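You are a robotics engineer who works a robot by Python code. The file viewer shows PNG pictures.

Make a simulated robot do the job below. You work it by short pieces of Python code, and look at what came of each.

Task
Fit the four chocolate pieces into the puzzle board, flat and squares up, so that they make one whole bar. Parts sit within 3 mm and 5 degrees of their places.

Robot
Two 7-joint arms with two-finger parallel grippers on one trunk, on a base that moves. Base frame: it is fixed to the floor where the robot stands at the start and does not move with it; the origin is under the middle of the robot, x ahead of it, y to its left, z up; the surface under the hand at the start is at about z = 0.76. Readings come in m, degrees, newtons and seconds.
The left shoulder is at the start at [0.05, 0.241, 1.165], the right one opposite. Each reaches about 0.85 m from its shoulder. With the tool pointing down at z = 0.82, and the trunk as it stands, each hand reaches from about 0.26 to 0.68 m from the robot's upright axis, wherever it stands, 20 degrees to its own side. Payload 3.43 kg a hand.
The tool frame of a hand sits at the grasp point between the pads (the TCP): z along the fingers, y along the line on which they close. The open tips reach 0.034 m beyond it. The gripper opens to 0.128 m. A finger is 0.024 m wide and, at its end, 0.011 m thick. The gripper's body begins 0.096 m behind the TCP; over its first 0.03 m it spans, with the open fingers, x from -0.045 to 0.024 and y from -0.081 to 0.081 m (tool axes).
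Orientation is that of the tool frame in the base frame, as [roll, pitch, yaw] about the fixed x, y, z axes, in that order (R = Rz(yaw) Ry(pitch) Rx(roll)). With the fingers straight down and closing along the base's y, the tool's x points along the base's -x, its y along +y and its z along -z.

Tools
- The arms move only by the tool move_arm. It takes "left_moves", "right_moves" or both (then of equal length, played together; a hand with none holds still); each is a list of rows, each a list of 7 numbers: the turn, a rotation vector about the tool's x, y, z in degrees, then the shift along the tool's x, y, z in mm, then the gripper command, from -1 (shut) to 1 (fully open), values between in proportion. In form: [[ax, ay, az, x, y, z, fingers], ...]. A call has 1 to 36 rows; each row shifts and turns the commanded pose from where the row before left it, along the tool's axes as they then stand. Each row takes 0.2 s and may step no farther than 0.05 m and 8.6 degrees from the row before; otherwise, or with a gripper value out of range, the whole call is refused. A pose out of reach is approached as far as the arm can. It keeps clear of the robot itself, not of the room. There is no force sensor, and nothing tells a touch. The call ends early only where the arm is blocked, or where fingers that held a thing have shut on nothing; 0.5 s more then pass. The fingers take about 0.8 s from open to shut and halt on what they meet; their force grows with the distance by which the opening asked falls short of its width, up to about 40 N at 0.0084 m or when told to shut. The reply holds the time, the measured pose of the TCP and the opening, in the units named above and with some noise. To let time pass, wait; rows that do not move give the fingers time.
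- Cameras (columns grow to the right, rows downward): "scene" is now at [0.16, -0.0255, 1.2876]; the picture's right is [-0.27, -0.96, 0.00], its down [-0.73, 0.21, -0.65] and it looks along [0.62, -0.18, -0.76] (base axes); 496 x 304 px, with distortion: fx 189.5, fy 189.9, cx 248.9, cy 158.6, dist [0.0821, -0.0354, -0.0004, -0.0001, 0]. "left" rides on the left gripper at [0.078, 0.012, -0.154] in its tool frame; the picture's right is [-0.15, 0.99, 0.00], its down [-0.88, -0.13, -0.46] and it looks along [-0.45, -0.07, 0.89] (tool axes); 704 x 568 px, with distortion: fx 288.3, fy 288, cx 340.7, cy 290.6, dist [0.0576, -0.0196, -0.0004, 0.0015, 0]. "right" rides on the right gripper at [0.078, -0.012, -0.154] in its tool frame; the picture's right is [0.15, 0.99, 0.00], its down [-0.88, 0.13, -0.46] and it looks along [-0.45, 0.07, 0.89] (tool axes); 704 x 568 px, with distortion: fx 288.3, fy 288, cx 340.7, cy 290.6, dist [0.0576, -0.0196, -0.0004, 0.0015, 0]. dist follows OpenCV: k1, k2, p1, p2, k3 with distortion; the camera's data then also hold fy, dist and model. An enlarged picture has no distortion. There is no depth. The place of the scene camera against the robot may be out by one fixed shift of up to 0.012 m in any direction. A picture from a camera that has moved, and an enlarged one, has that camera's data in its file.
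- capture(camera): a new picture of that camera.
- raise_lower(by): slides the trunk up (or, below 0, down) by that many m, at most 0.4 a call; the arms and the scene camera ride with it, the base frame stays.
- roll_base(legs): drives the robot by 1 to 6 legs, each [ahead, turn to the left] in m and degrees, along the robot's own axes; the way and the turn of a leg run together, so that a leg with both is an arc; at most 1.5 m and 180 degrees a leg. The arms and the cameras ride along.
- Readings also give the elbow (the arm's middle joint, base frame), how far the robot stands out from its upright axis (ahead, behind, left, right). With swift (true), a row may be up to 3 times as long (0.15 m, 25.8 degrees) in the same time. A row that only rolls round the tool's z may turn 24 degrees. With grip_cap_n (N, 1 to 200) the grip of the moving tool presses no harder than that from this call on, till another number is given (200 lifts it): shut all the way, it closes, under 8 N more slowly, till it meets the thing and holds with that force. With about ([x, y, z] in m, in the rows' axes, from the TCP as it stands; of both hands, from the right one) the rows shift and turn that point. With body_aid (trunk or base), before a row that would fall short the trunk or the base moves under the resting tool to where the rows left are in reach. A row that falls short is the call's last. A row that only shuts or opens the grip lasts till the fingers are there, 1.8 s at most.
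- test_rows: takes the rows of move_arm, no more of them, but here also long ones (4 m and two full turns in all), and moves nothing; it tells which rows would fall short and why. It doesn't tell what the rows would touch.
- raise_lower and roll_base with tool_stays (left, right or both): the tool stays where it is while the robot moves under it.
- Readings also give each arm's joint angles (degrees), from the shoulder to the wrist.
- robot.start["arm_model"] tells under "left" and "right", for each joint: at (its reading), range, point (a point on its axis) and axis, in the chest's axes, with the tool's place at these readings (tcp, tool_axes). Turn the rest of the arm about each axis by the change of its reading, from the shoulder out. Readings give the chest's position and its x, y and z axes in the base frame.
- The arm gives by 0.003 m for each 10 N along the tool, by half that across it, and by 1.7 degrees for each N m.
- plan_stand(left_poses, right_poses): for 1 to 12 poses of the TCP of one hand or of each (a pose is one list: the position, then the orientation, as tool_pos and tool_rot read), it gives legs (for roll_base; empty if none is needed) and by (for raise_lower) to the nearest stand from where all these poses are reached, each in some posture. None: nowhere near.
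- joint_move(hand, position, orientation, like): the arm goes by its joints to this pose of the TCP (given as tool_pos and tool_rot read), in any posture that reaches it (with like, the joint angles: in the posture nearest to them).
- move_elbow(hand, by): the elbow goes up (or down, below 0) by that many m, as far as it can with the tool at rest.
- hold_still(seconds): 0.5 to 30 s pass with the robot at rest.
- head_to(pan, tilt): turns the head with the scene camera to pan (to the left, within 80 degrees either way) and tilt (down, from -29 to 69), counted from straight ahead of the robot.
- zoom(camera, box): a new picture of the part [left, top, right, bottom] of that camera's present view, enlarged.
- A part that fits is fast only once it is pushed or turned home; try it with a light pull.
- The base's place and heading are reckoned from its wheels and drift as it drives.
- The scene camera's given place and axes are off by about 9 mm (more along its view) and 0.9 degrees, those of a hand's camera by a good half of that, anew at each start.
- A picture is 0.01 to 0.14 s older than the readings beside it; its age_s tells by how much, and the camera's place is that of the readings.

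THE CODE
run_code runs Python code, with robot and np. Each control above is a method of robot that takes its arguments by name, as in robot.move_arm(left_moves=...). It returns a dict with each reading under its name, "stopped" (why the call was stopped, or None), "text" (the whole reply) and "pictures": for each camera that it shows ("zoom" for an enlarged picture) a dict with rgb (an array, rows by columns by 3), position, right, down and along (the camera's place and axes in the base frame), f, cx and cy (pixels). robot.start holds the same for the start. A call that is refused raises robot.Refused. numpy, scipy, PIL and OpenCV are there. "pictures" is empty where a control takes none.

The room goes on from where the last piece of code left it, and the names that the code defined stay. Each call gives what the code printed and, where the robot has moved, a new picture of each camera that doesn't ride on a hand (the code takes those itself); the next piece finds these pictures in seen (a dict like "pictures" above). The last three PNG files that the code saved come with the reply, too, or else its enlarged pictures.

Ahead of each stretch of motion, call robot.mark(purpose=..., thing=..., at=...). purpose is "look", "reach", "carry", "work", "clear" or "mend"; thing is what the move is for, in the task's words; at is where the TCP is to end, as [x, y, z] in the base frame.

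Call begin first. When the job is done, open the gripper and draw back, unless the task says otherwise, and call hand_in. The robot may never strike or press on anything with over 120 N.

Request:
begin()

```text
The code runs in /workdir/runs/start0.
time: 0.0
left_tool_pos: [0.4366, 0.0587, 1.0631]
left_tool_rot: [-180.0, -0.1, -180.0]
left_gripper_width: 0.128
left_joint angles: [111.1, 21.7, -92.4, 93.3, -70.2, 94.2, -108.0]
left_elbow: [0.3267, 0.337, 1.2702]
right_tool_pos: [0.51, -0.2948, 1.0184]
right_tool_rot: [179.9, 0.0, 180.0]
right_gripper_width: 0.1279
right_joint angles: [85.0, 46.8, -66.1, 86.7, -94.9, 110.0, -141.6]
right_elbow: [0.2776, -0.4573, 1.1546]
trunk travel left (down, up): [-0.336, 0.065]
robot x, y, heading: [0.0025, 0.0013, 0.0]
stands out: [0.557, 0.28, 0.395, 0.525]
chest position: [0.0, -0.0001, 1.1648]
chest axes: [[1.0, 0.0, 0.0], [0.0, 1.0, 0.0], [0.0, 0.0, 1.0]]
head pan, tilt: [-15.8, 49.5]
at 0 s; pictures: scene
```

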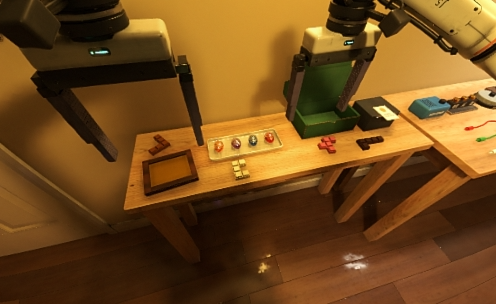

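```python
from PIL import Image
import cv2, json
print(robot.start.keys())
print(robot.start['arm_model'])
def save(p,name): Image.fromarray(p['rgb']).save(name)
def meta(p): return {k:(np.round(v,4).tolist() if not isinstance(v,str) else v) for k,v in p.items() if k!='rgb'}
z1=robot.zoom(camera='scene',box=[125,115,265,205])['pictures']['zoom']; save(z1,'z1.png'); print(meta(z1), z1['rgb'].shape)
L0=robot.capture(camera='left')['pictures']['left']; save(L0,'L0.png'); print(meta(L0))
R0=robot.capture(camera='right')['pictures']['right']; save(R0,'R0.png'); print(meta(R0))
```

```text
dict_keys(['stopped', 'text', 'time', 'left_tool_pos', 'left_tool_rot', 'left_gripper_width', 'left_joint angles', 'left_elbow', 'right_tool_pos', 'right_tool_rot', 'right_gripper_width', 'right_joint angles', 'right_elbow', 'trunk travel left (down, up)', 'robot x, y, heading', 'stands out', 'chest position', 'chest axes', 'head pan, tilt', 'pictures', 'arm_model'])
{'left': {'at': [111.05, 21.72, -92.41, 93.29, -70.17, 94.23, -108.01], 'range': [[-66.0, 170.0], [-23.0, 147.0], [-147.0, 147.0], [2.0, 144.0], [-164.0, 164.0], [-115.0, 115.0], [-172.0, 172.0]], 'point': [[0.05, 0.1768, 0.0], [0.05, 0.2412, 0.0], [0.1306, 0.2756, 0.031], [0.326, 0.3373, 0.1053], [0.3734, 0.2526, 0.1192], [0.4366, 0.0593, 0.1344], [0.4367, 0.0592, 0.0794]], 'axis': [[0.0, -1.0, 0.0], [-0.3592, 0.0, 0.9333], [-0.867, -0.37, -0.3337], [0.3444, 0.0391, -0.938], [-0.3098, 0.9479, -0.0743], [0.9505, 0.3107, 0.0003], [-0.0005, 0.0004, 1.0]], 'slides': [False, False, False, False, False, False, False], 'tcp': [0.4368, 0.0592, -0.1016], 'tool_axes': [[-1.0, -0.0016, -0.0005], [-0.0016, 1.0, -0.0004], [0.0005, -0.0004, -1.0]]}, 'right': {'at': [84.98, 46.77, -66.07, 86.69, -94.88, 109.98, -141.65], 'range': [[-66.0, 170.0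], [-23.0, 147.0], [-147.0, 147.0], [2.0, 144.0], [-164.0, 164.0], [-115.0, 115.0], [-172.0, 172.0]], 'point': [[0.05, -0.1767, 0.0], [0.05, -0.2411, 0.0], [0.1134, -0.3089, -0.0056], [0.2755, -0.4545, -0.0117], [0.3591, -0.4138, 0.0195], [0.5094, -0.2949, 0.0892], [0.5095, -0.2949, 0.0342]], 'axis': [[0.0, -1.0, 0.0], [-0.0876, 0.0, -0.9962], [0.6823, -0.7286, -0.06], [-0.2144, -0.2778, 0.9364], [0.7372, 0.5829, 0.3417], [-0.6202, 0.7844, -0.0001], [0.0001, 0.0, -1.0]], 'slides': [False, False, False, False, False, False, False], 'tcp': [0.5095, -0.2949, -0.1468], 'tool_axes': [[-1.0, 0.0003, -0.0001], [0.0003, 1.0, 0.0], [0.0001, 0.0, -1.0]]}}
{'position': [0.16, -0.0255, 1.2876], 'right': [-0.2726, -0.9621, 0.0], 'down': [-0.7317, 0.2073, -0.6494], 'along': [0.6248, -0.177, -0.7604], 'f': 647.2, 'cx': 426.3, 'cy': 147.7, 'age_s': 0.116} (305, 496, 3)
{'position': [0.3599, 0.071, 1.2176], 'right': [0.1445, 0.9896, 0.0003], 'down': [0.8803, -0.1287, 0.4565], 'along': [0.4517, -0.0658, -0.8897], 'f': 288.3, 'cx': 340.7, 'cy': 290.6, 'fy': 288.0, 'dist': [0.0576, -0.0196, -0.0004, 0.0015, 0.0], 'model': 'radial', 'age_s': 0.105}
{'position': [0.4331, -0.3071, 1.1723], 'right': [-0.1462, 0.9893, -0.0], 'down': [0.8809, 0.1301, 0.455], 'along': [0.4501, 0.0665, -0.8905], 'f': 288.3, 'cx': 340.7, 'cy': 290.6, 'fy': 288.0, 'dist': [0.0576, -0.0196, -0.0004, 0.0015, 0.0], 'model': 'radial', 'age_s': 0.105}
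at 0 s; pictures: z1.png, L0.png, R0.png
```

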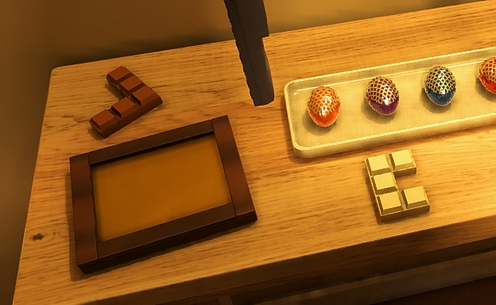

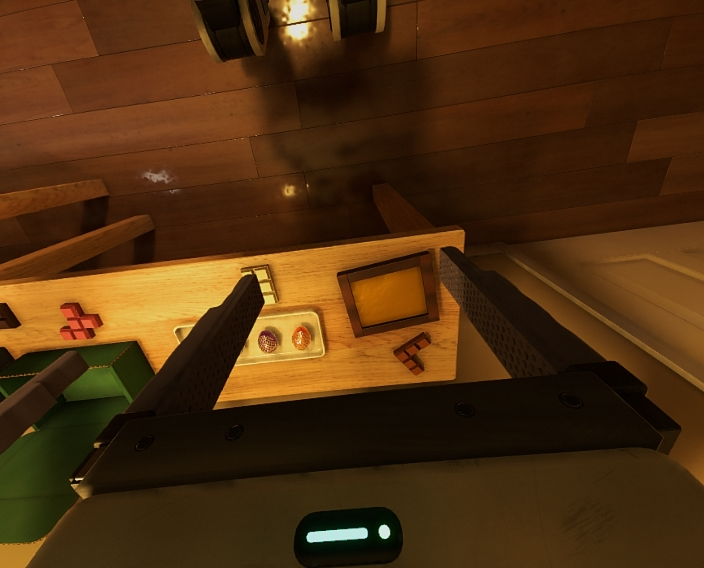

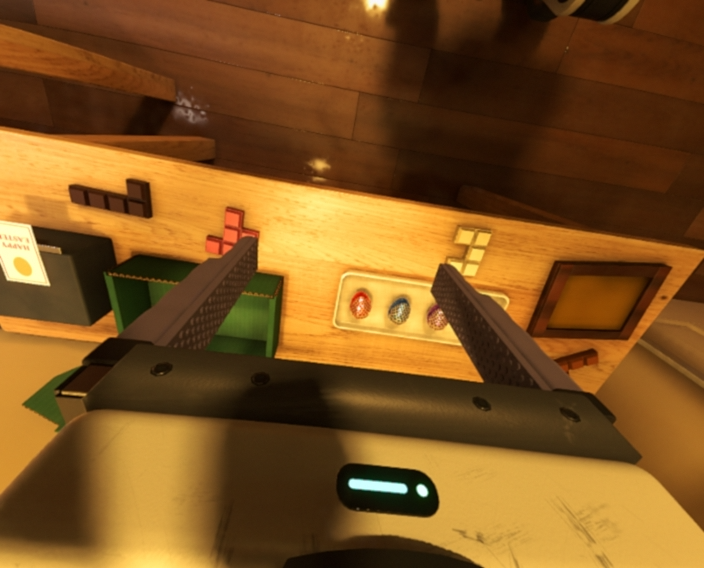

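```python
def zoom(cam,box,name=None):
    p=robot.zoom(camera=cam,box=box)['pictures']['zoom']
    if name: save(p,name)
    return p
z2=zoom('scene',[305,120,395,170],'z2.png'); print(meta(z2),z2['rgb'].shape)
z3=zoom('left',[325,240,465,385],'z3.png'); print(meta(z3),z3['rgb'].shape)
z4=zoom('right',[55,160,275,290],'z4.png'); print(meta(z4),z4['rgb'].shape)
```

```text
{'position': [0.16, -0.0255, 1.2876], 'right': [-0.2726, -0.9621, 0.0], 'down': [-0.7317, 0.2073, -0.6494], 'along': [0.6248, -0.177, -0.7604], 'f': 1096.9, 'cx': -321.7, 'cy': 230.3, 'age_s': 0.116} (305, 496, 3)
{'position': [0.3599, 0.071, 1.2176], 'right': [0.1445, 0.9896, 0.0003], 'down': [0.8803, -0.1287, 0.4565], 'along': [0.4517, -0.0658, -0.8897], 'f': 1136.5, 'cx': 140.8, 'cy': 199.3, 'age_s': 0.105} (570, 704, 3)
{'position': [0.4331, -0.3071, 1.1723], 'right': [-0.1462, 0.9893, -0.0], 'down': [0.8809, 0.1301, 0.455], 'along': [0.4501, 0.0665, -0.8905], 'f': 958.2, 'cx': 919.8, 'cy': 500.0, 'age_s': 0.105} (570, 704, 3)
at 0 s; pictures: z2.png, z3.png, z4.png
```

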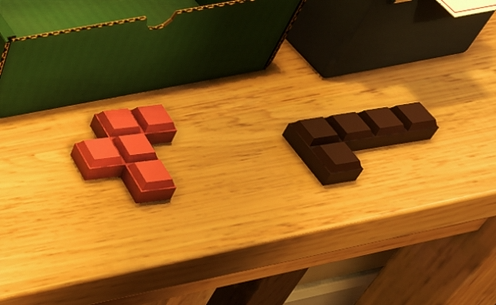

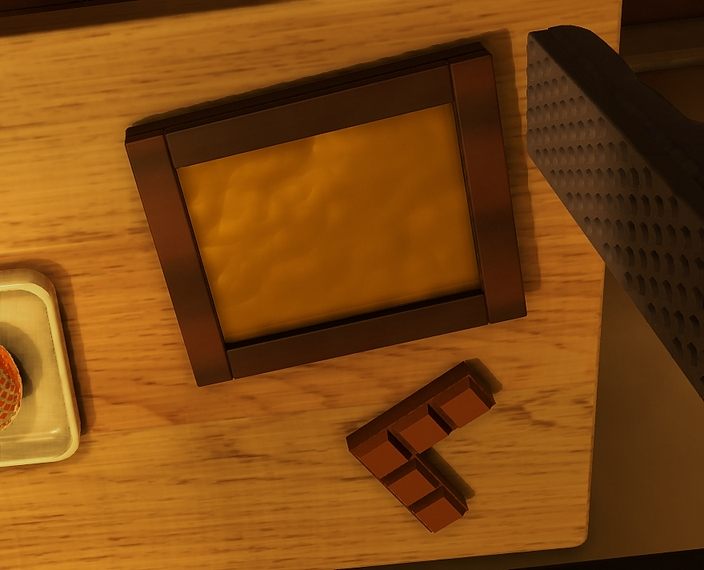

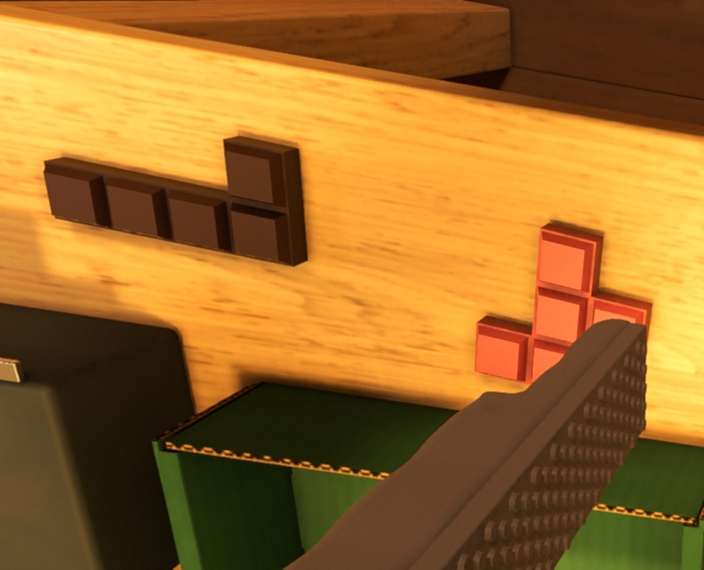

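```python
from scipy.spatial.transform import Rotation as Rot
def camR(p): return np.array([p['right'],p['down'],p['along']],float).T
def camK(p): return np.array([[p['f'],0,p['cx']],[0,p.get('fy',p['f']),p['cy']],[0,0,1]],float)
def proj(p,P):
    P=np.atleast_2d(np.array(P,float)); c=(P-np.array(p['position']))@camR(p)
    x=c[:,0]/c[:,2]; y=c[:,1]/c[:,2]
    if 'dist' in p:
        k1,k2,p1,p2,k3=p['dist']; r2=x*x+y*y; rad=1+k1*r2+k2*r2*r2+k3*r2**3
        x,y=x*rad+2*p1*x*y+p2*(r2+2*x*x), y*rad+p1*(r2+2*y*y)+2*p2*x*y
    K=camK(p); return np.c_[K[0,0]*x+K[0,2],K[1,1]*y+K[1,2]]
def rays(p,uv):
    uv=np.atleast_2d(np.array(uv,float))
    n=cv2.undistortPoints(uv[:,None,:],camK(p),np.array(p.get('dist',[0,0,0,0,0]),float))[:,0,:]
    d=np.c_[n,np.ones(len(n))]@camR(p).T
    return d/np.linalg.norm(d,axis=1)[:,None]
def back(p,uv,z):
    d=rays(p,uv); o=np.array(p['position']); return o+d*((z-o[2])/d[:,2])[:,None]
def tri(obs):
    A=np.zeros((3,3)); b=np.zeros(3)
    for p,uv in obs:
        d=rays(p,uv)[0]; M=np.eye(3)-np.outer(d,d); A+=M; b+=M@np.array(p['position'])
    X=np.linalg.solve(A,b)
    return X,[float(np.linalg.norm(np.cross(X-np.array(p['position']),rays(p,uv)[0]))) for p,uv in obs]
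def ortho(p,c,half,z,res=0.0004):
    # x up, y left
    hx,hy=(half,half) if np.isscalar(half) else half
    xs=np.arange(c[0]+hx,c[0]-hx,-res); ys=np.arange(c[1]+hy,c[1]-hy,-res)
    X,Y=np.meshgrid(xs,ys,indexing='ij'); uv=proj(p,np.c_[X.ravel(),Y.ravel(),np.full(X.size,z)])
    return cv2.remap(p['rgb'],uv[:,0].reshape(X.shape).astype('f4'),uv[:,1].reshape(X.shape).astype('f4'),cv2.INTER_CUBIC)
sB=zoom('scene',[135,143,205,200],'sB.png')
sV=zoom('scene',[135,125,185,160],'sV.png')
sU=zoom('scene',[215,152,267,185],'sU.png')
for p in (sB,sV,sU): print(meta(p))
# board outer top corners
for a,b in [((69,157),(525,315)),((227,115),(198,386)),((256,210),(125,143)),((77,265),(493,55))]:
    print(tri([(z1,a),(z3,b)]))
print(tri([(z1,(51,68)),(z3,(586,545))]))
```

```text
{'position': [0.16, -0.0255, 1.2876], 'right': [-0.2726, -0.9621, 0.0], 'down': [-0.7317, 0.2073, -0.6494], 'along': [0.6248, -0.177, -0.7604], 'f': 1024.0, 'cx': 666.2, 'cy': 83.5, 'age_s': 0.116}
{'position': [0.16, -0.0255, 1.2876], 'right': [-0.2726, -0.9621, 0.0], 'down': [-0.7317, 0.2073, -0.6494], 'along': [0.6248, -0.177, -0.7604], 'f': 1673.7, 'cx': 1018.0, 'cy': 292.6, 'age_s': 0.116}
{'position': [0.16, -0.0255, 1.2876], 'right': [-0.2726, -0.9621, 0.0], 'down': [-0.7317, 0.2073, -0.6494], 'along': [0.6248, -0.177, -0.7604], 'f': 1758.8, 'cx': 320.9, 'cy': 61.3, 'age_s': 0.116}
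(array([0.66072213, 0.20478615, 0.78541227]), [0.003216311570613138, 0.003216311570613219])
(array([0.69010978, 0.05122233, 0.77106398]), [0.0007501882526057748, 0.0007501882526056643])
(array([0.56333477, 0.0352689 , 0.75871118]), [0.0012920631887291772, 0.001292063188729185])
(array([0.54225192, 0.1973232 , 0.76461434]), [0.003695995428884427, 0.003695995428884293])
(array([0.80408442, 0.23473178, 0.78666532]), [0.001873483267756278, 0.0018734832677561948])
at 0 s; pictures: sB.png, sV.png, sU.png
```

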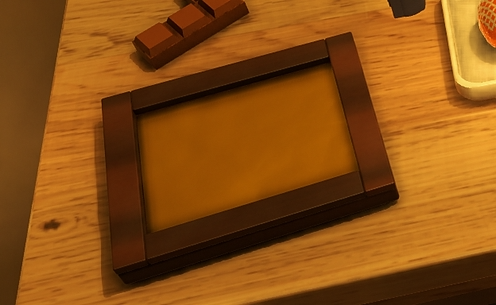

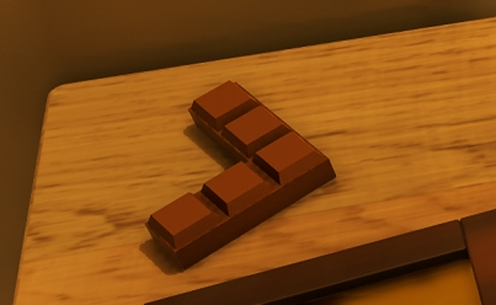

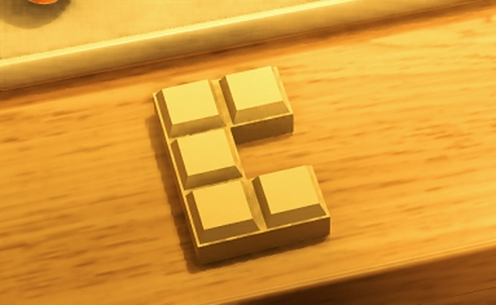

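```python
S0=robot.capture(camera='scene')['pictures']['scene']
ims=[ortho(p,(0.65,-0.2),(0.2,0.52),0.77,0.001) for p in (S0,L0,R0)]
im=np.vstack(ims).copy()
for k in range(3):
    for x in np.arange(0.5,0.85,0.1):
        r=int(k*ims[0].shape[0]+(0.85-x)/0.001); cv2.line(im,(0,r),(1040,r),(0,255,255),1); cv2.putText(im,'%.1f'%x,(0,r),0,0.4,(255,255,255))
for y in np.arange(-0.7,0.31,0.1):
    c=int((0.32-y)/0.001); cv2.line(im,(c,0),(c,1200),(0,255,255),1); cv2.putText(im,'%.1f'%y,(c,12),0,0.4,(255,255,255))
Image.fromarray(im).save('o.png')
```

```text
at 0 s; pictures: o.png
```

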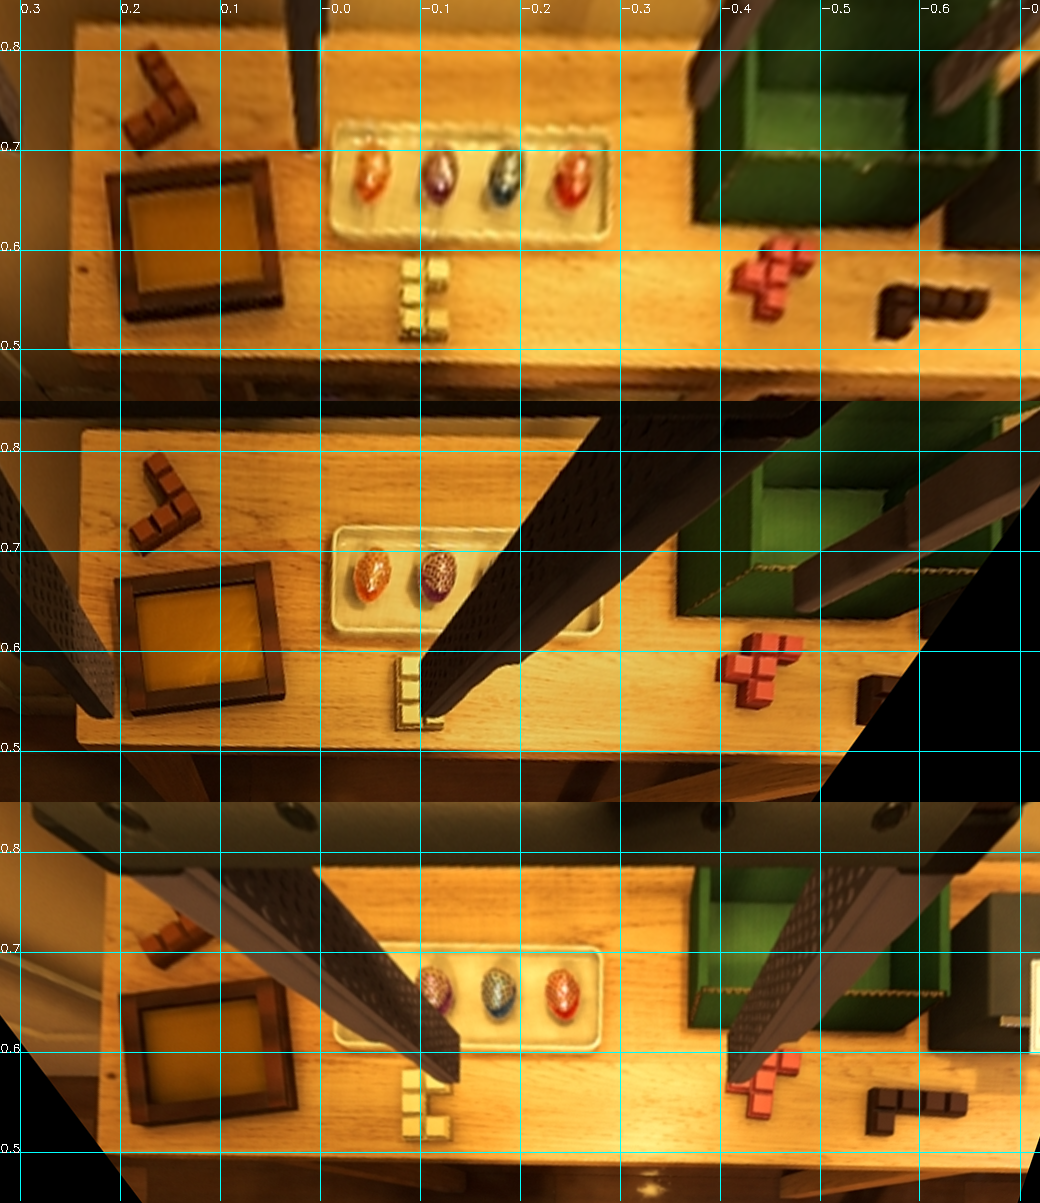

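```python
shapes={'U':[(0,0),(0,1),(1,0),(2,0),(2,1)],'F':[(0,1),(0,2),(1,0),(1,1),(2,1)],'L':[(0,0),(0,1),(0,2),(0,3),(1,0)],'V':[(0,2),(1,2),(2,2),(2,1),(2,0)]}
def rots(s):
    out=[]
    for k in range(4):
        m=np.min(s,0); out.append((k*90,[(r-m[0],c-m[1]) for r,c in s])); s=[(-c,r) for r,c in s]  # ccw from above
    return out
sols=[]
def solve(names,used,pl):
    if not names: sols.append(dict(pl)); return
    n=names[0]
    for a,s in rots(shapes[n]):
        for r0 in range(4):
            for c0 in range(5):
                cs=[(r+r0,c+c0) for r,c in s]
                if all(r<4 and c<5 and (r,c) not in used for r,c in cs): solve(names[1:],used|set(cs),pl+[(n,(a,cs))])
solve(list(shapes),set(),[])
for s in sols:
    g=[['.']*5 for _ in range(4)]
    for n,(a,cs) in s.items():
        for r,c in cs: g[r][c]=n
    print('\n'.join(''.join(r) for r in g),{n:v[0] for n,v in s.items()},'\n')
lV=zoom('left',[365,310,465,390],'lV.png')
lF=zoom('left',[25,280,135,365],'lF.png')
rB=zoom('right',[520,240,680,380],'rB.png')
rU=zoom('right',[420,205,530,295],None)
```

```text
LUUFF
LUFFV
LUUFV
LLVVV {'U': 0, 'F': 0, 'L': 90, 'V': 0} 

VVVLL
VFUUL
VFFUL
FFUUL {'U': 180, 'F': 180, 'L': 270, 'V': 180}
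at 0 s; pictures: lV.png, lF.png, rB.png
```

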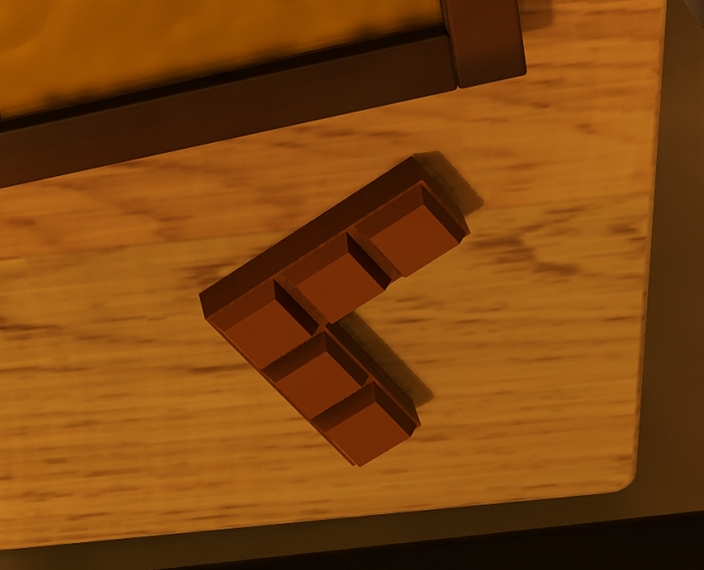

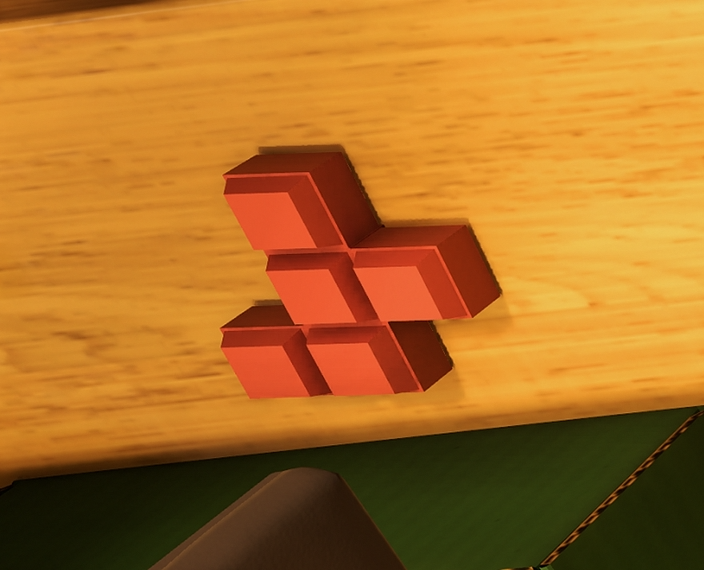

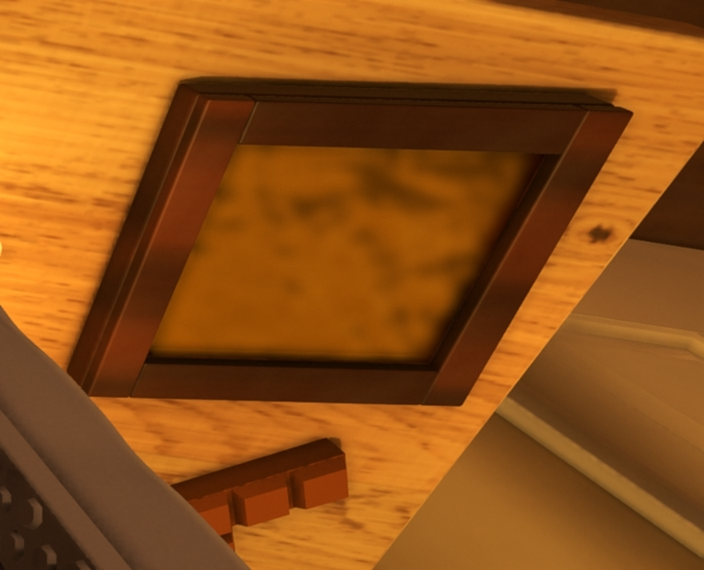

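```python
from scipy.optimize import least_squares
from scipy.ndimage import map_coordinates, gaussian_filter
# piece frames = board frame when solved: x=(2-r)*p, y=(2.5-c)*p  (r,c grid-line indices)
cells={n:sols[0][n][1] for n in 'UFLV'}
G=dict(p=0.024,g=0.0004,h1=0.011,h2=0.016,b0=0.011,b1=0.008, BX=0.049,BY=0.061,W=0.018,H=0.015,hf=0.007)
def Rz(a):
    a=np.radians(a); return np.array([[np.cos(a),-np.sin(a),0],[np.sin(a),np.cos(a),0],[0,0,1]])
def gp(r,c,z,G=G): return np.array([(2-r)*G['p'],(2.5-c)*G['p'],z])
# F in lF: local (r,c)-> board (r,c+2)
ptsF=[((3,4,1),(223,174)),((3,3,1),(306,173)),((3,3,0),(340,152)),((3,4,0),(259,154)),((2,3,1),(349,247)),((2,3,0),(381,227)),((2,2,1),(433,247)),((2,2,0),(464,225)),((1,2,1),(471,318)),((1,2,0),(501,295)),((0,3,1),(423,391)),((0,3,0),(453,368)),((1,5,1),(220,327)),((1,5,0),(254,306))]
ptsV=[((4,5,0),(199,293)),((4,5,1),(204,318)),((4,2,0),(413,156)),((4,2,1),(423,180)),((3,2,1),(470,232)),((1,5,1),(354,466)),((1,4,1),(420,425))]
ptsU=[((3,1,1),(196,247)),((3,1,0),(200,265)),((3,3,1),(330,217)),((3,3,0),(330,235)),((0,1,1),(153,94)),((1,3,1),(293,113)),((1,3,0),(293,131))]
init={}
for n,p,pts,x0 in [('F',lF,ptsF,[.57,-.41,0]),('V',lV,ptsV,[.75,.2,30]),('U',sU,ptsU,[.55,-.1,0])]:
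    def f(x):
        P=np.array([[(2-r)*x[3],(2.5-c)*x[3],k*x[4]] for (r,c,k),_ in pts])@Rz(x[2]).T+[x[0],x[1],0.76]
        return (proj(p,P)-np.array([u for _,u in pts])).ravel()
    s=least_squares(f,x0+[.024,.011],x_scale=[.01,.01,5,.002,.002]); print(n,np.round(s.x,4),np.std(s.fun)); init[n]=s.x
print(back(z3,[(176,168),(452,102),(484,293),(228,349)],0.775))
print(back(z3,[(125,143),(493,55),(525,315),(198,386)],0.775))
```

```text
F [ 0.5734 -0.4156 -5.6635  0.0234  0.0112] 1.3002843038801015
V [7.49200e-01 1.96100e-01 3.27356e+01 2.38000e-02 1.06000e-02] 1.035956395426253
U [ 0.5376 -0.1166  0.2361  0.0245  0.0111] 0.8073877983327342
[[0.5717815  0.05549618 0.775     ]
 [0.55811038 0.17403365 0.775     ]
 [0.6549311  0.18655157 0.775     ]
 [0.66868365 0.06735933 0.775     ]]
[[0.55690606 0.03549656 0.775     ]
 [0.53959423 0.19114346 0.775     ]
 [0.66970912 0.20519735 0.775     ]
 [0.68781105 0.05082513 0.775     ]]
at 0 s; pictures: none, as the robot has not moved
```

```python
sG=zoom('scene',[270,40,420,160],'sG.png'); lG=zoom('left',[0,290,220,560],'lG.png'); rG=zoom('right',[0,200,300,440],'rG.png')
```

```text
at 0 s; pictures: sG.png, lG.png, rG.png
```

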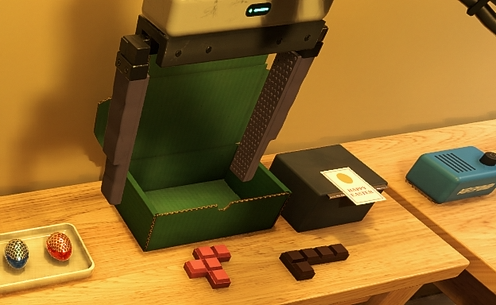

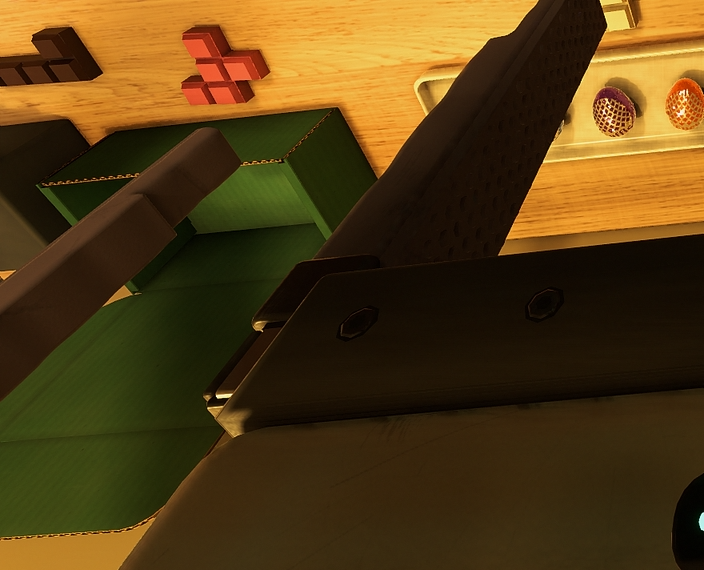

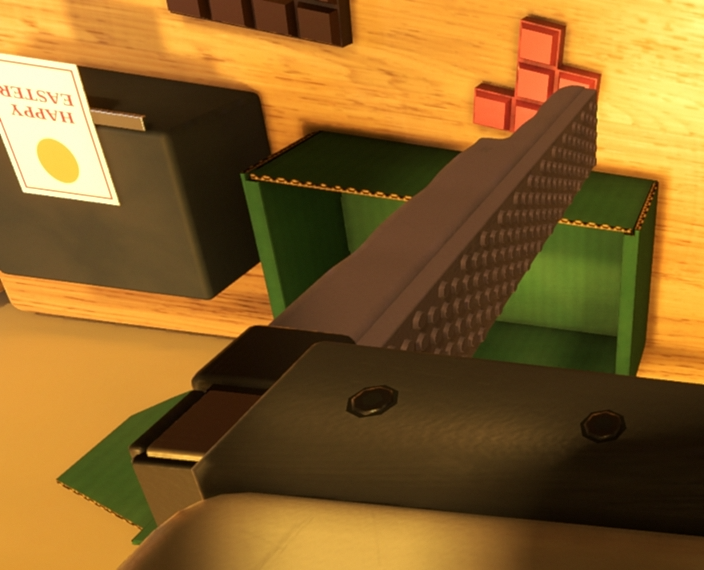

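```python
src='''
import numpy as np, cv2
from PIL import Image
from scipy.optimize import least_squares
from scipy.ndimage import map_coordinates, gaussian_filter
from scipy.spatial.transform import Rotation as Rot
def outline(cs):
    cs=set((int(r),int(c)) for r,c in cs); nxt={}
    for r,c in cs:
        if (r-1,c) not in cs: nxt[(r,c)]=(r,c+1)
        if (r,c+1) not in cs: nxt[(r,c+1)]=(r+1,c+1)
        if (r+1,c) not in cs: nxt[(r+1,c+1)]=(r+1,c)
        if (r,c-1) not in cs: nxt[(r+1,c)]=(r,c)
    v=[min(nxt)]
    while nxt[v[-1]]!=v[0]: v.append(nxt[v[-1]])
    v=np.array(v); out=[]
    for i in range(len(v)):
        a=v[i]-v[i-1]; b=v[(i+1)%len(v)]-v[i]
        if (a!=b).any(): out.append((v[i],np.array([a[1],-a[0]])+np.array([b[1],-b[0]])))
    return out
OUT={n:outline(cells[n]) for n in cells}
SQ=np.array([[1,1],[1,-1],[-1,-1],[-1,1]])
def ring(xy,z):
    P=np.c_[xy,np.full(len(xy),z)]; return np.stack([P,np.roll(P,-1,0)],1)
def poly(n,G):
    return np.array([[(2-v[0])*G['p']-d[0]*G['g'],(2.5-v[1])*G['p']-d[1]*G['g']] for v,d in OUT[n]])
def edges(n,G):
    if n=='B':
        i=SQ*[G['BX'],G['BY']]; o=SQ*[G['BX']+G['W'],G['BY']+G['W']]
        return np.concatenate([ring(i,G['H']),ring(o,G['H']),ring(i,G['hf']),ring(o,0)])
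    xy=poly(n,G); a=ring(xy,0); b=ring(xy,G['h1'])
    E=[a,b,np.stack([a[:,0],b[:,0]],1)]
    for r,c in cells[n]:
        m=np.array([(1.5-r)*G['p'],(2-c)*G['p']]); a=ring(m+SQ*G['b0'],G['h1']); b=ring(m+SQ*G['b1'],G['h2'])
        E+=[b,np.stack([a[:,0],b[:,0]],1),a]
    return np.concatenate(E)
def kinds(n):
    if n=='B': return np.array(['it']*4+['ot']*4+['if']*4+['ob']*4)
    k=len(OUT[n]); return np.array(['bot']*k+['top']*k+['ver']*k+(['ft']*4+['fs']*4+['fb']*4)*5)
def box(lo,hi): return (np.r_[np.eye(3),-np.eye(3)],np.r_[hi,-np.array(lo)])
def solids(n,G):
    if n=='B':
        X,Y,W,H=G['BX'],G['BY'],G['W'],G['H']
        return [box([-X-W,-Y-W,0],[X+W,Y+W,G['hf']]),box([X,-Y-W,0],[X+W,Y+W,H]),box([-X-W,-Y-W,0],[-X,Y+W,H]),box([-X-W,Y,0],[X+W,Y+W,H]),box([-X-W,-Y-W,0],[X+W,-Y,H])]
    S=[]; cs=set(cells[n]); p=G['p']; g=G['g']
    for r,c in cs:
        m=np.array([(1.5-r)*p,(2-c)*p]); h=p/2-g
        S.append(box([m[0]-h-(2*g if (r+1,c) in cs else 0),m[1]-h,0],[m[0]+h,m[1]+h,G['h1']]))
        if (r,c+1) in cs: S.append(box([m[0]-h,m[1]-p,0],[m[0]+h,m[1],G['h1']]))
        s=(G['b0']-G['b1'])/(G['h2']-G['h1']); A=[[0,0,1],[0,0,-1]]; b=[G['h2'],-G['h1']+0.0002]
        for d in ([1,0],[-1,0],[0,1],[0,-1]): A.append([d[0],d[1],s]); b.append(G['b0']+s*G['h1']+m@d)
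        S.append((np.array(A,float),np.array(b)))
    return S
def handsolids(w):
    S=[box([-0.047,-0.095,-0.14],[0.027,0.095,-0.092])]
    for lo,hi in [([-0.0135,w/2-0.001,-0.1],[0.0135,w/2+0.014,0.0355]),([-0.015,w/2-0.001,-0.1],[0.015,w/2+0.021,0.003])]:
        S.append(box(lo,hi)); S.append(box([lo[0],-hi[1],lo[2]],[hi[0],-lo[1],hi[2]]))
    return S
def blocked(P,o,S,eps=5e-5):
    out=np.zeros(len(P),bool); D=o-P
    for A,b in S:
        num=(b-eps)-P@A.T; den=D@A.T
        with np.errstate(all='ignore'): t=num/den
        t0=np.where(den<0,t,0).max(1); t1=np.where(den>0,t,1).min(1)
        out|=(np.maximum(t0,0)<np.minimum(t1,1))
    return out
def T_(R,t):
    T=np.eye(4); T[:3,:3]=R; T[:3,3]=t; return T
def ap(T,P): return np.asarray(P)@T[:3,:3].T+T[:3,3]
inv=np.linalg.inv
def T6(v): return T_(Rot.from_rotvec(v[3:6],degrees=True).as_matrix(),v[:3])
def camT(p):
    U,_,V=np.linalg.svd(camR(p)); return T_(U@V,p['position'])
def withT(p,T):
    q=dict(p); q['position']=T[:3,3]; q['right'],q['down'],q['along']=T[:3,:3].T; return q
def samples(n,G,T,q,occ,step=0.002,use=None,margin=0.0012):
    E=edges(n,G); K=kinds(n); I=[]; U=[]
    for i,e in enumerate(E):
        if use is not None and K[i] not in use: continue
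        L=np.linalg.norm(e[1]-e[0]); m=margin*(3 if n=='B' else 1); k=max(2,int((L-2*m)/step)+1)
        U+=list(np.linspace(m/L,1-m/L,k)); I+=[i]*k
    I=np.array(I); U=np.array(U); P=ap(T,E[I,0]+(E[I,1]-E[I,0])*U[:,None])
    uv=proj(q,P); h,w=q['rgb'].shape[:2]; ok=(uv[:,0]>4)&(uv[:,0]<w-5)&(uv[:,1]>4)&(uv[:,1]<h-5)
    for To,S in occ:
        Ti=inv(To); ok&=~blocked(ap(Ti,P),ap(Ti,q['position']),S)
    return I[ok],U[ok]
def pts(E,I,U,T): return ap(T,E[I,0]+(E[I,1]-E[I,0])*U[:,None])
def search(q,img,E,I,U,T,win,thr=0.06):
    uv=proj(q,pts(E,I,U,T)); t=proj(q,pts(E,I,U+0.01,T))-uv; t/=np.linalg.norm(t,axis=1)[:,None]+1e-12; nr=np.c_[-t[:,1],t[:,0]]
    s=np.arange(-win-1,win+1.01,0.25); prof=0
    for a in (-2,-1,0,1,2):
        X=uv[:,None,:]+nr[:,None,:]*s[None,:,None]+t[:,None,:]*a
        prof=prof+np.stack([map_coordinates(img[...,k],[X[...,1],X[...,0]],order=1,mode='nearest') for k in range(3)],-1)/5
    g=np.linalg.norm(prof[:,4:]-prof[:,:-4],axis=-1); s=s[2:-2]
    pk=np.zeros_like(g,bool); pk[:,1:-1]=(g[:,1:-1]>=g[:,:-2])&(g[:,1:-1]>g[:,2:])
    sc=np.where(pk,np.sqrt(g)*np.exp(-0.5*(s/(0.8*win))**2),0); j=np.clip(sc.argmax(1),1,len(s)-2); r=np.arange(len(j))
    a,b,c=g[r,j-1],g[r,j],g[r,j+1]; d=s[j]+0.25*np.clip(0.5*(a-c)/(a-2*b+c-1e-12),-1,1)
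    ok=(sc.max(1)>0)&(b>thr)
    return uv+nr*d[:,None],nr,ok
def prep(p): return gaussian_filter(p['rgb'].astype(float)/30,(0.7,0.7,0))
'''
exec(src)
# parameter store with priors
PV={}; PS={}; P0={}
def setp(k,v,s): PV[k]=np.atleast_1d(np.array(v,float)); P0[k]=PV[k].copy(); PS[k]=np.broadcast_to(np.array(s,float),PV[k].shape).copy()
for k,v in G.items(): setp(k,v,0.002)
setp('z0',0.76,0.01)
setp('cscene',[0]*6,[.005,.005,.007,.55,.55,.55])
for h in ('left','right'): setp('c'+h,[0]*6,[.003,.003,.004,.32,.32,.32])
for n in 'FVU': setp(n+'0',init[n][:3],[.05,.05,20])
setp('B0',[0.6133,0.121,7],[.05,.05,20]); setp('L0',[0.503,-0.595,-92],[.05,.05,20])
def getG(V): return {k:V[k][0] for k in G}
def poseT(V,key,ob):
    v=V[key]
    if key.startswith('h'): return ob['tool']@HELD[key]@T6(v)
    if key.startswith('i'): return poseT(V,ob['objs'].get('B',BKEY),ob)@T_(Rz(v[2]),[v[0],v[1],V['hf'][0]])
    return T_(Rz(v[2]),[v[0],v[1],V['z0'][0]])
HELD={}; BKEY='B0'
def obcam(V,ob):
    T=ob['T']@T6(V['c'+ob['cam']])
    if ob.get('nz'): T=T@T6(V[ob['nz']])
    return withT(ob['pic'],T)
def toolT(r,h): return T_(Rot.from_euler('xyz',r[h+'_tool_rot'],degrees=True).as_matrix(),r[h+'_tool_pos'])
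def mkob(pic,cam,objs,r,nz=None,occ={}):
    return dict(pic=pic,cam=cam,objs=objs,occ=occ,T=camT(pic),img=prep(pic),nz=nz,hands=[(toolT(r,h),handsolids(r[h+'_gripper_width'])) for h in ('left','right')],tool=toolT(r,cam) if cam!='scene' else None)
def occl(V,ob):
    g=getG(V); return ob['hands']+[(poseT(V,k,ob),solids(n,g)) for n,k in {**ob['objs'],**ob['occ']}.items()]
def overlay(ob,V=None,sc=1.5,use=None):
    V=V or PV; g=getG(V); q=obcam(V,ob); im=cv2.resize((255*(ob['pic']['rgb']/255.)**0.65).astype('u1'),None,fx=sc,fy=sc,interpolation=cv2.INTER_CUBIC); oc=occl(V,ob)
    for n,k in ob['objs'].items():
        T=poseT(V,k,ob); I,U=samples(n,g,T,q,oc,step=0.0012,margin=0.0001,use=use)
        if len(I)==0: continue
        for u in proj(q,pts(edges(n,g),I,U,T)): cv2.circle(im,tuple(np.round(((u+.5)*sc-.5)*16).astype(int).tolist()),12,(0,255,255),-1,cv2.LINE_AA,4)
    return im
r0=robot.start
obF=mkob(lF,'left',{'F':'F0'},r0); obV=mkob(lV,'left',{'V':'V0'},r0); obU=mkob(sU,'scene',{'U':'U0'},r0)
USE={'bot','top','ver','ft','fs','it','ot','if','ob'}
def fit(obs,free,wins=(6,4,2.5,2),use=USE,sig=1.5,verbose=True):
    for win in wins:
        g=getG(PV); M=[]
        for ob in obs:
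            q=obcam(PV,ob); oc=occl(PV,ob); m=[]
            for n,k in ob['objs'].items():
                T=poseT(PV,k,ob); I,U=samples(n,g,T,q,oc,use=ob.get('use',use))
                if len(I)<3: continue
                uv,nr,ok=search(q,ob['img'],edges(n,g),I,U,T,win)
                if ok.sum()>2: m.append((n,k,I[ok],U[ok],uv[ok],nr[ok]))
            M.append(m)
        def unpack(x):
            V=dict(PV); i=0
            for k in free: n=len(PV[k]); V[k]=P0[k]+x[i:i+n]*PS[k]; i+=n
            return V
        def res(V):
            g=getG(V); EE={}; R=[]
            for ob,m in zip(obs,M):
                q=obcam(V,ob)
                for n,k,I,U,uv,nr in m:
                    if n not in EE: EE[n]=edges(n,g)
                    R.append(((proj(q,pts(EE[n],I,U,poseT(V,k,ob)))-uv)*nr).sum(1))
            return R
        c=max(0.6,win/3.5)
        x=np.concatenate([(PV[k]-P0[k])/PS[k] for k in free])
        r=np.concatenate(res(unpack(x))); J=np.stack([(np.concatenate(res(unpack(x+1e-4*e)))-r)/1e-4 for e in np.eye(len(x))],1)
        dx=np.zeros(len(x))
        for it in range(15):
            w=1/(1+((r+J@dx)/(c*(3 if it<3 else 1)))**2)/sig**2; H=J.T@(J*w[:,None])+np.eye(len(x)); dx=-np.linalg.solve(H,J.T@(w*r)+x)
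        PV.update(unpack(x+dx))
    R=res(PV); sd=np.sqrt(np.diag(inv(H))); i=0; j=0
    for ob,m in zip(obs,M):
        ob['res']={}
        for mm in m: ob['res'][mm[0]]=(mm[2],R[j]); j+=1
    if verbose:
        print('med res',[(len(r),round(float(np.median(abs(r))),2)) for r in R])
        for k in free:
            n=len(PV[k]); u=np.where(PS[k]<0.06,1000,1) if not k.startswith('n') else np.array([1000]*3+[1]*3); print(' ',k,np.round(PV[k]*u,2),'+-',np.round(sd[i:i+n]*PS[k]*u,2)); i+=n
PG=['p','g','h1','h2','b0','b1']
ims=[]
for ob,n in ((obV,'V'),(obF,'F'),(obU,'U')):
    PV['p'][0]=init[n][3]+0.0002
    fit([ob],[n+'0']+PG,wins=(6,5,4,3,2,2)); Image.fromarray(overlay(ob)).save('f%s.png'%n)
```

```text
med res [(69, 0.05)]
  V0 [749.08 196.3   32.96] +- [2.38 1.47 0.37]
  p [24.07] +- [1.79]
  g [0.27] +- [0.94]
  h1 [10.83] +- [0.23]
  h2 [15.78] +- [0.53]
  b0 [10.71] +- [0.71]
  b1 [8.61] +- [0.46]
med res [(353, 0.15)]
  F0 [ 572.78 -414.24   -5.86] +- [0.07 0.11 0.08]
  p [23.78] +- [0.04]
  g [0.25] +- [0.06]
  h1 [11.97] +- [0.11]
  h2 [16.94] +- [0.11]
  b0 [10.76] +- [0.14]
  b1 [8.54] +- [0.04]
med res [(399, 0.14)]
  U0 [ 5.3774e+02 -1.1664e+02  2.9000e-01] +- [0.15 0.07 0.09]
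  p [24.64] +- [0.06]
  g [0.21] +- [0.07]
  h1 [10.89] +- [0.23]
  h2 [16.17] +- [0.23]
  b0 [11.15] +- [0.2]
  b1 [8.89] +- [0.05]
at 0 s; pictures: fV.png, fF.png, fU.png
```

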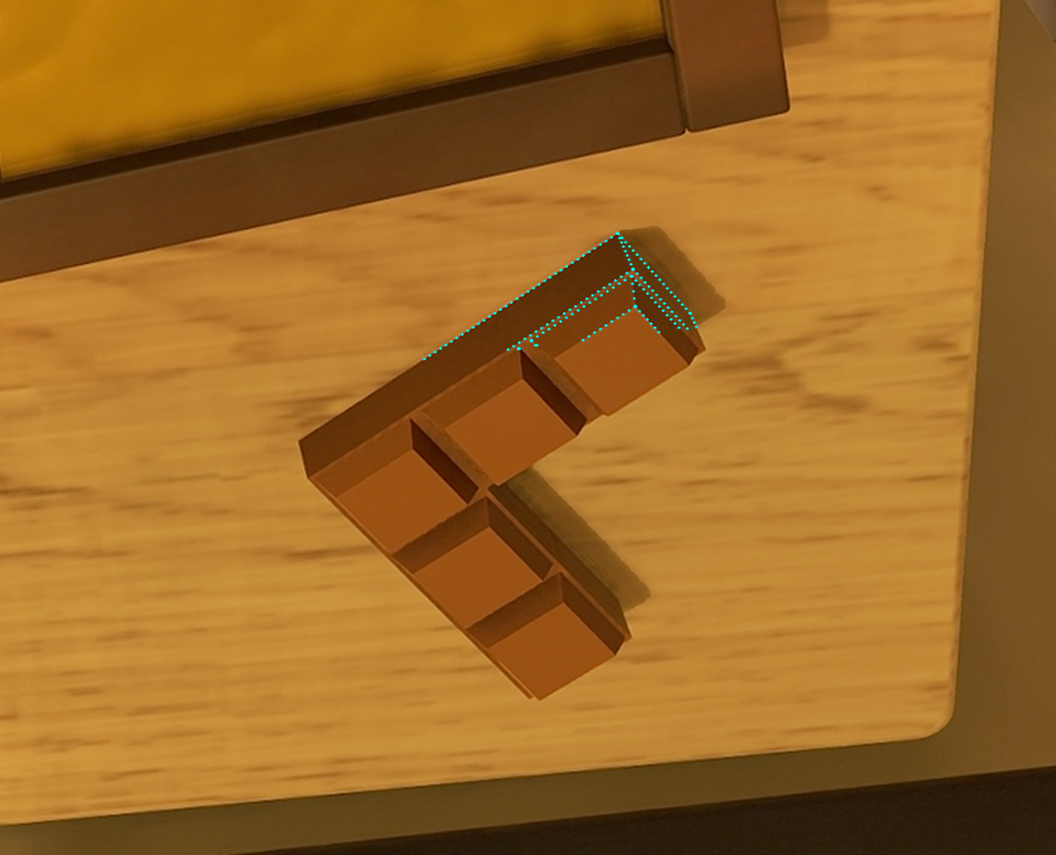

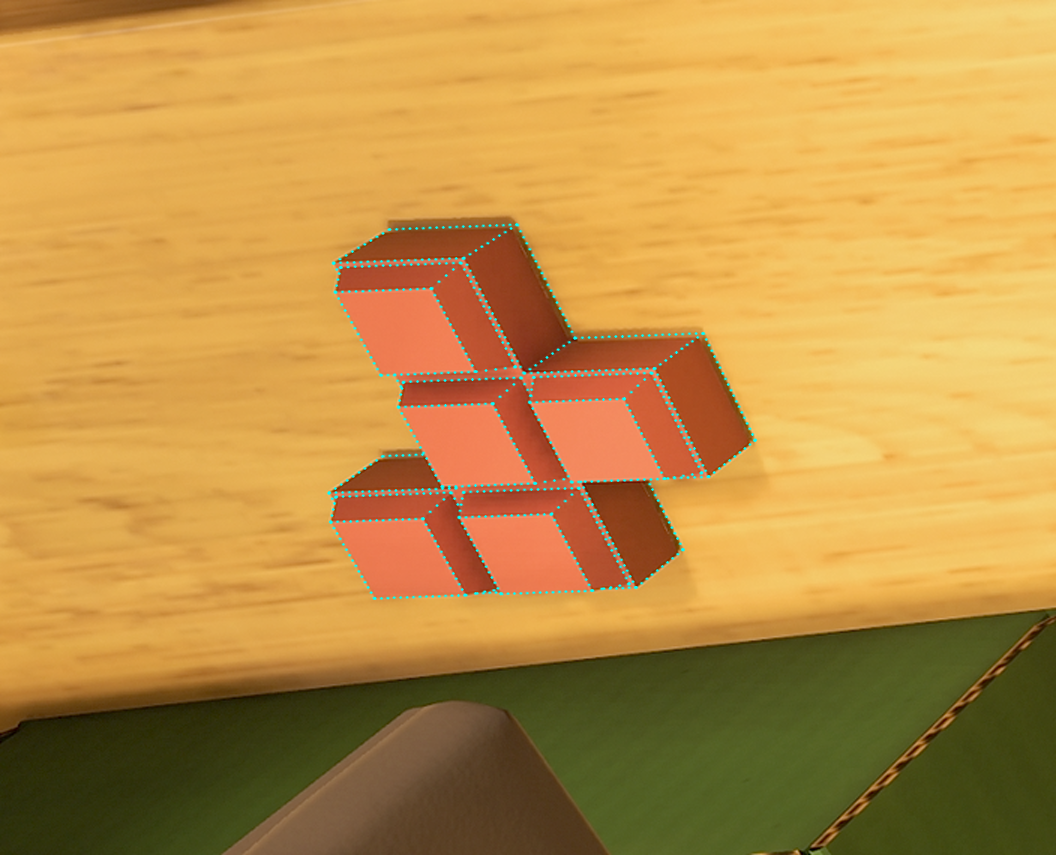

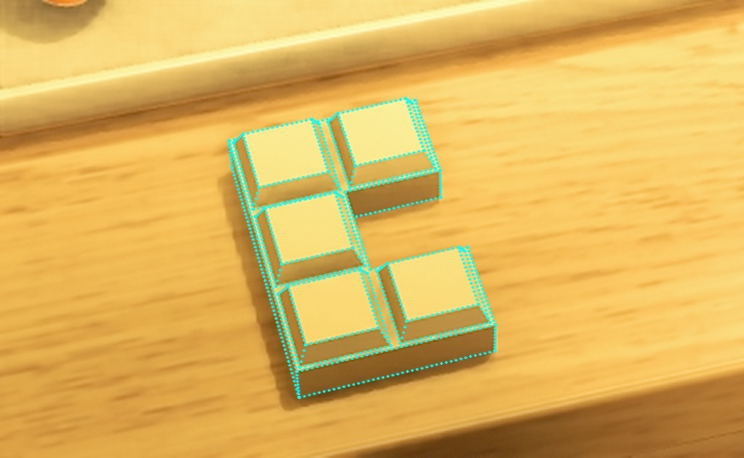

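```python
def handsolids(w):
    S=[box([-0.047,-0.095,-0.14],[0.0145,0.095,-0.095])]
    for lo,hi in [([-0.0135,w/2-0.001,-0.1],[0.0135,w/2+0.014,0.0355]),([-0.0145,w/2-0.001,-0.1],[0.0145,w/2+0.021,0.003])]:
        S.append(box(lo,hi)); S.append(box([lo[0],-hi[1],lo[2]],[hi[0],-lo[1],hi[2]]))
    return S
for k,v in dict(p=.024,g=.00025,h1=.011,h2=.016,b0=.0108,b1=.0086).items(): setp(k,v,0.002)
O0=[mkob(lF,'left',{'F':'F0'},r0),mkob(lV,'left',{'V':'V0'},r0),mkob(z3,'left',{'B':'B0'},r0),
    mkob(sU,'scene',{'U':'U0'},r0),mkob(sV,'scene',{'V':'V0'},r0),mkob(sB,'scene',{'B':'B0'},r0),mkob(z2,'scene',{'F':'F0','L':'L0'},r0),
    mkob(z4,'right',{'F':'F0','L':'L0'},r0),mkob(rB,'right',{'B':'B0'},r0),mkob(rU,'right',{'U':'U0'},r0)]
# manual points to start from. board: (sx,sy,'i'/'o')
man=[(0,'F',ptsF),(1,'V',ptsV),(3,'U',ptsU),
 (4,'V',[((4,2,0),(183,270)),((4,5,0),(337,178)),((3,2,1),(145,224)),((1,4,1),(189,108))]),
 (2,'B',[((-1,-1,0),(176,168)),((-1,1,0),(452,102)),((1,1,0),(484,293)),((1,-1,0),(228,349)),((1,1,1),(526,316)),((1,-1,1),(198,386)),((-1,-1,1),(125,143))]),
 (5,'B',[((1,1,1),(101,98)),((1,-1,1),(351,32)),((1,1,0),(133,110)),((-1,1,0),(145,234)),((-1,-1,0),(359,170)),((1,-1,0),(329,56))]),
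 (8,'B',[((-1,-1,0),(238,144)),((-1,1,0),(562,154)),((1,1,0),(439,371)),((1,1,1),(463,405)),((-1,1,1),(633,112))]),
 (7,'L',[((4,0,0),(308,261)),((4,2,0),(298,147)),((3,2,1),(223,140)),((0,1,1),(45,160))]),
 (7,'F',[((3,4,1),(541,227)),((3,3,1),(598,236)),((1,5,1),(477,321))]),
 (6,'F',[((3,3,0),(138,203)),((3,4,0),(175,197)),((2,2,0),(84,180))]),
 (6,'L',[((4,2,0),(324,185)),((4,0,1),(283,134)),((0,1,1),(439,127))])]
def mp(n,a,g):
    if n=='B': return [a[0]*(g['BX']+a[2]*g['W']),a[1]*(g['BY']+a[2]*g['W']),g['H']]
    return [(2-a[0])*g['p'],(2.5-a[1])*g['p'],a[2]*g['h1']]
free=['cscene','cleft','cright','z0','p','BX','BY','W','H','B0','F0','V0','U0','L0']
def unp(x):
    V=dict(PV); i=0
    for k in free: n=len(PV[k]); V[k]=P0[k]+x[i:i+n]*PS[k]; i+=n
    return V
def f(x):
    V=unp(x); g=getG(V); R=[x]
    for i,n,pp in man: R.append((proj(obcam(V,O0[i]),ap(poseT(V,n+'0',O0[i]),[mp(n,a,g) for a,_ in pp]))-[u for _,u in pp]).ravel()/1.5)
    return np.concatenate(R)
s=least_squares(f,np.zeros(sum(len(PV[k]) for k in free))); PV.update(unp(s.x)); print(np.abs(s.fun).max())
fit(O0,free+['g','h1','h2','b0','b1','hf'],wins=(5,4,3,2,2))
Image.fromarray(overlay(O0[2])).save('a.png');Image.fromarray(overlay(O0[5],sc=2)).save('b.png');Image.fromarray(overlay(O0[8])).save('c.png')
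```

```text
6.4656599174482965
med res [(352, 0.17), (390, 0.11), (680, 0.17), (393, 0.23), (376, 0.12), (716, 0.24), (347, 0.22), (327, 0.16), (181, 0.25), (403, 0.26), (672, 0.28), (223, 0.23)]
  cscene [-6.010e+00 -1.430e+00  2.017e+01  2.000e-02  1.800e-01 -4.800e-01] +- [2.11 2.19 3.13 0.06 0.13 0.15]
  cleft [ 0.26 -4.07 -3.08  0.03 -0.28  0.03] +- [2.46 2.05 2.61 0.07 0.1  0.18]
  cright [-2.29  1.96 -4.   -0.64 -0.03 -0.03] +- [2.63 2.09 2.56 0.06 0.1  0.18]
  z0 [758.94] +- [4.26]
  p [24.02] +- [0.21]
  BX [48.76] +- [0.42]
  BY [60.98] +- [0.52]
  W [17.22] +- [0.15]
  H [16.74] +- [0.18]
  B0 [608.21 119.03   6.64] +- [3.01 2.9  0.2 ]
  F0 [ 568.4  -421.09   -5.98] +- [2.92 3.38 0.21]
  V0 [744.81 194.64  32.88] +- [3.93 3.51 0.21]
  U0 [ 543.1  -114.68    0.57] +- [2.57 2.06 0.21]
  L0 [ 510.19 -602.23  -93.75] +- [2.98 4.67 0.21]
  g [0.25] +- [0.03]
  h1 [10.76] +- [0.11]
  h2 [15.83] +- [0.15]
  b0 [10.87] +- [0.12]
  b1 [8.67] +- [0.08]
  hf [7.37] +- [0.15]
at 0 s; pictures: a.png, b.png, c.png
```

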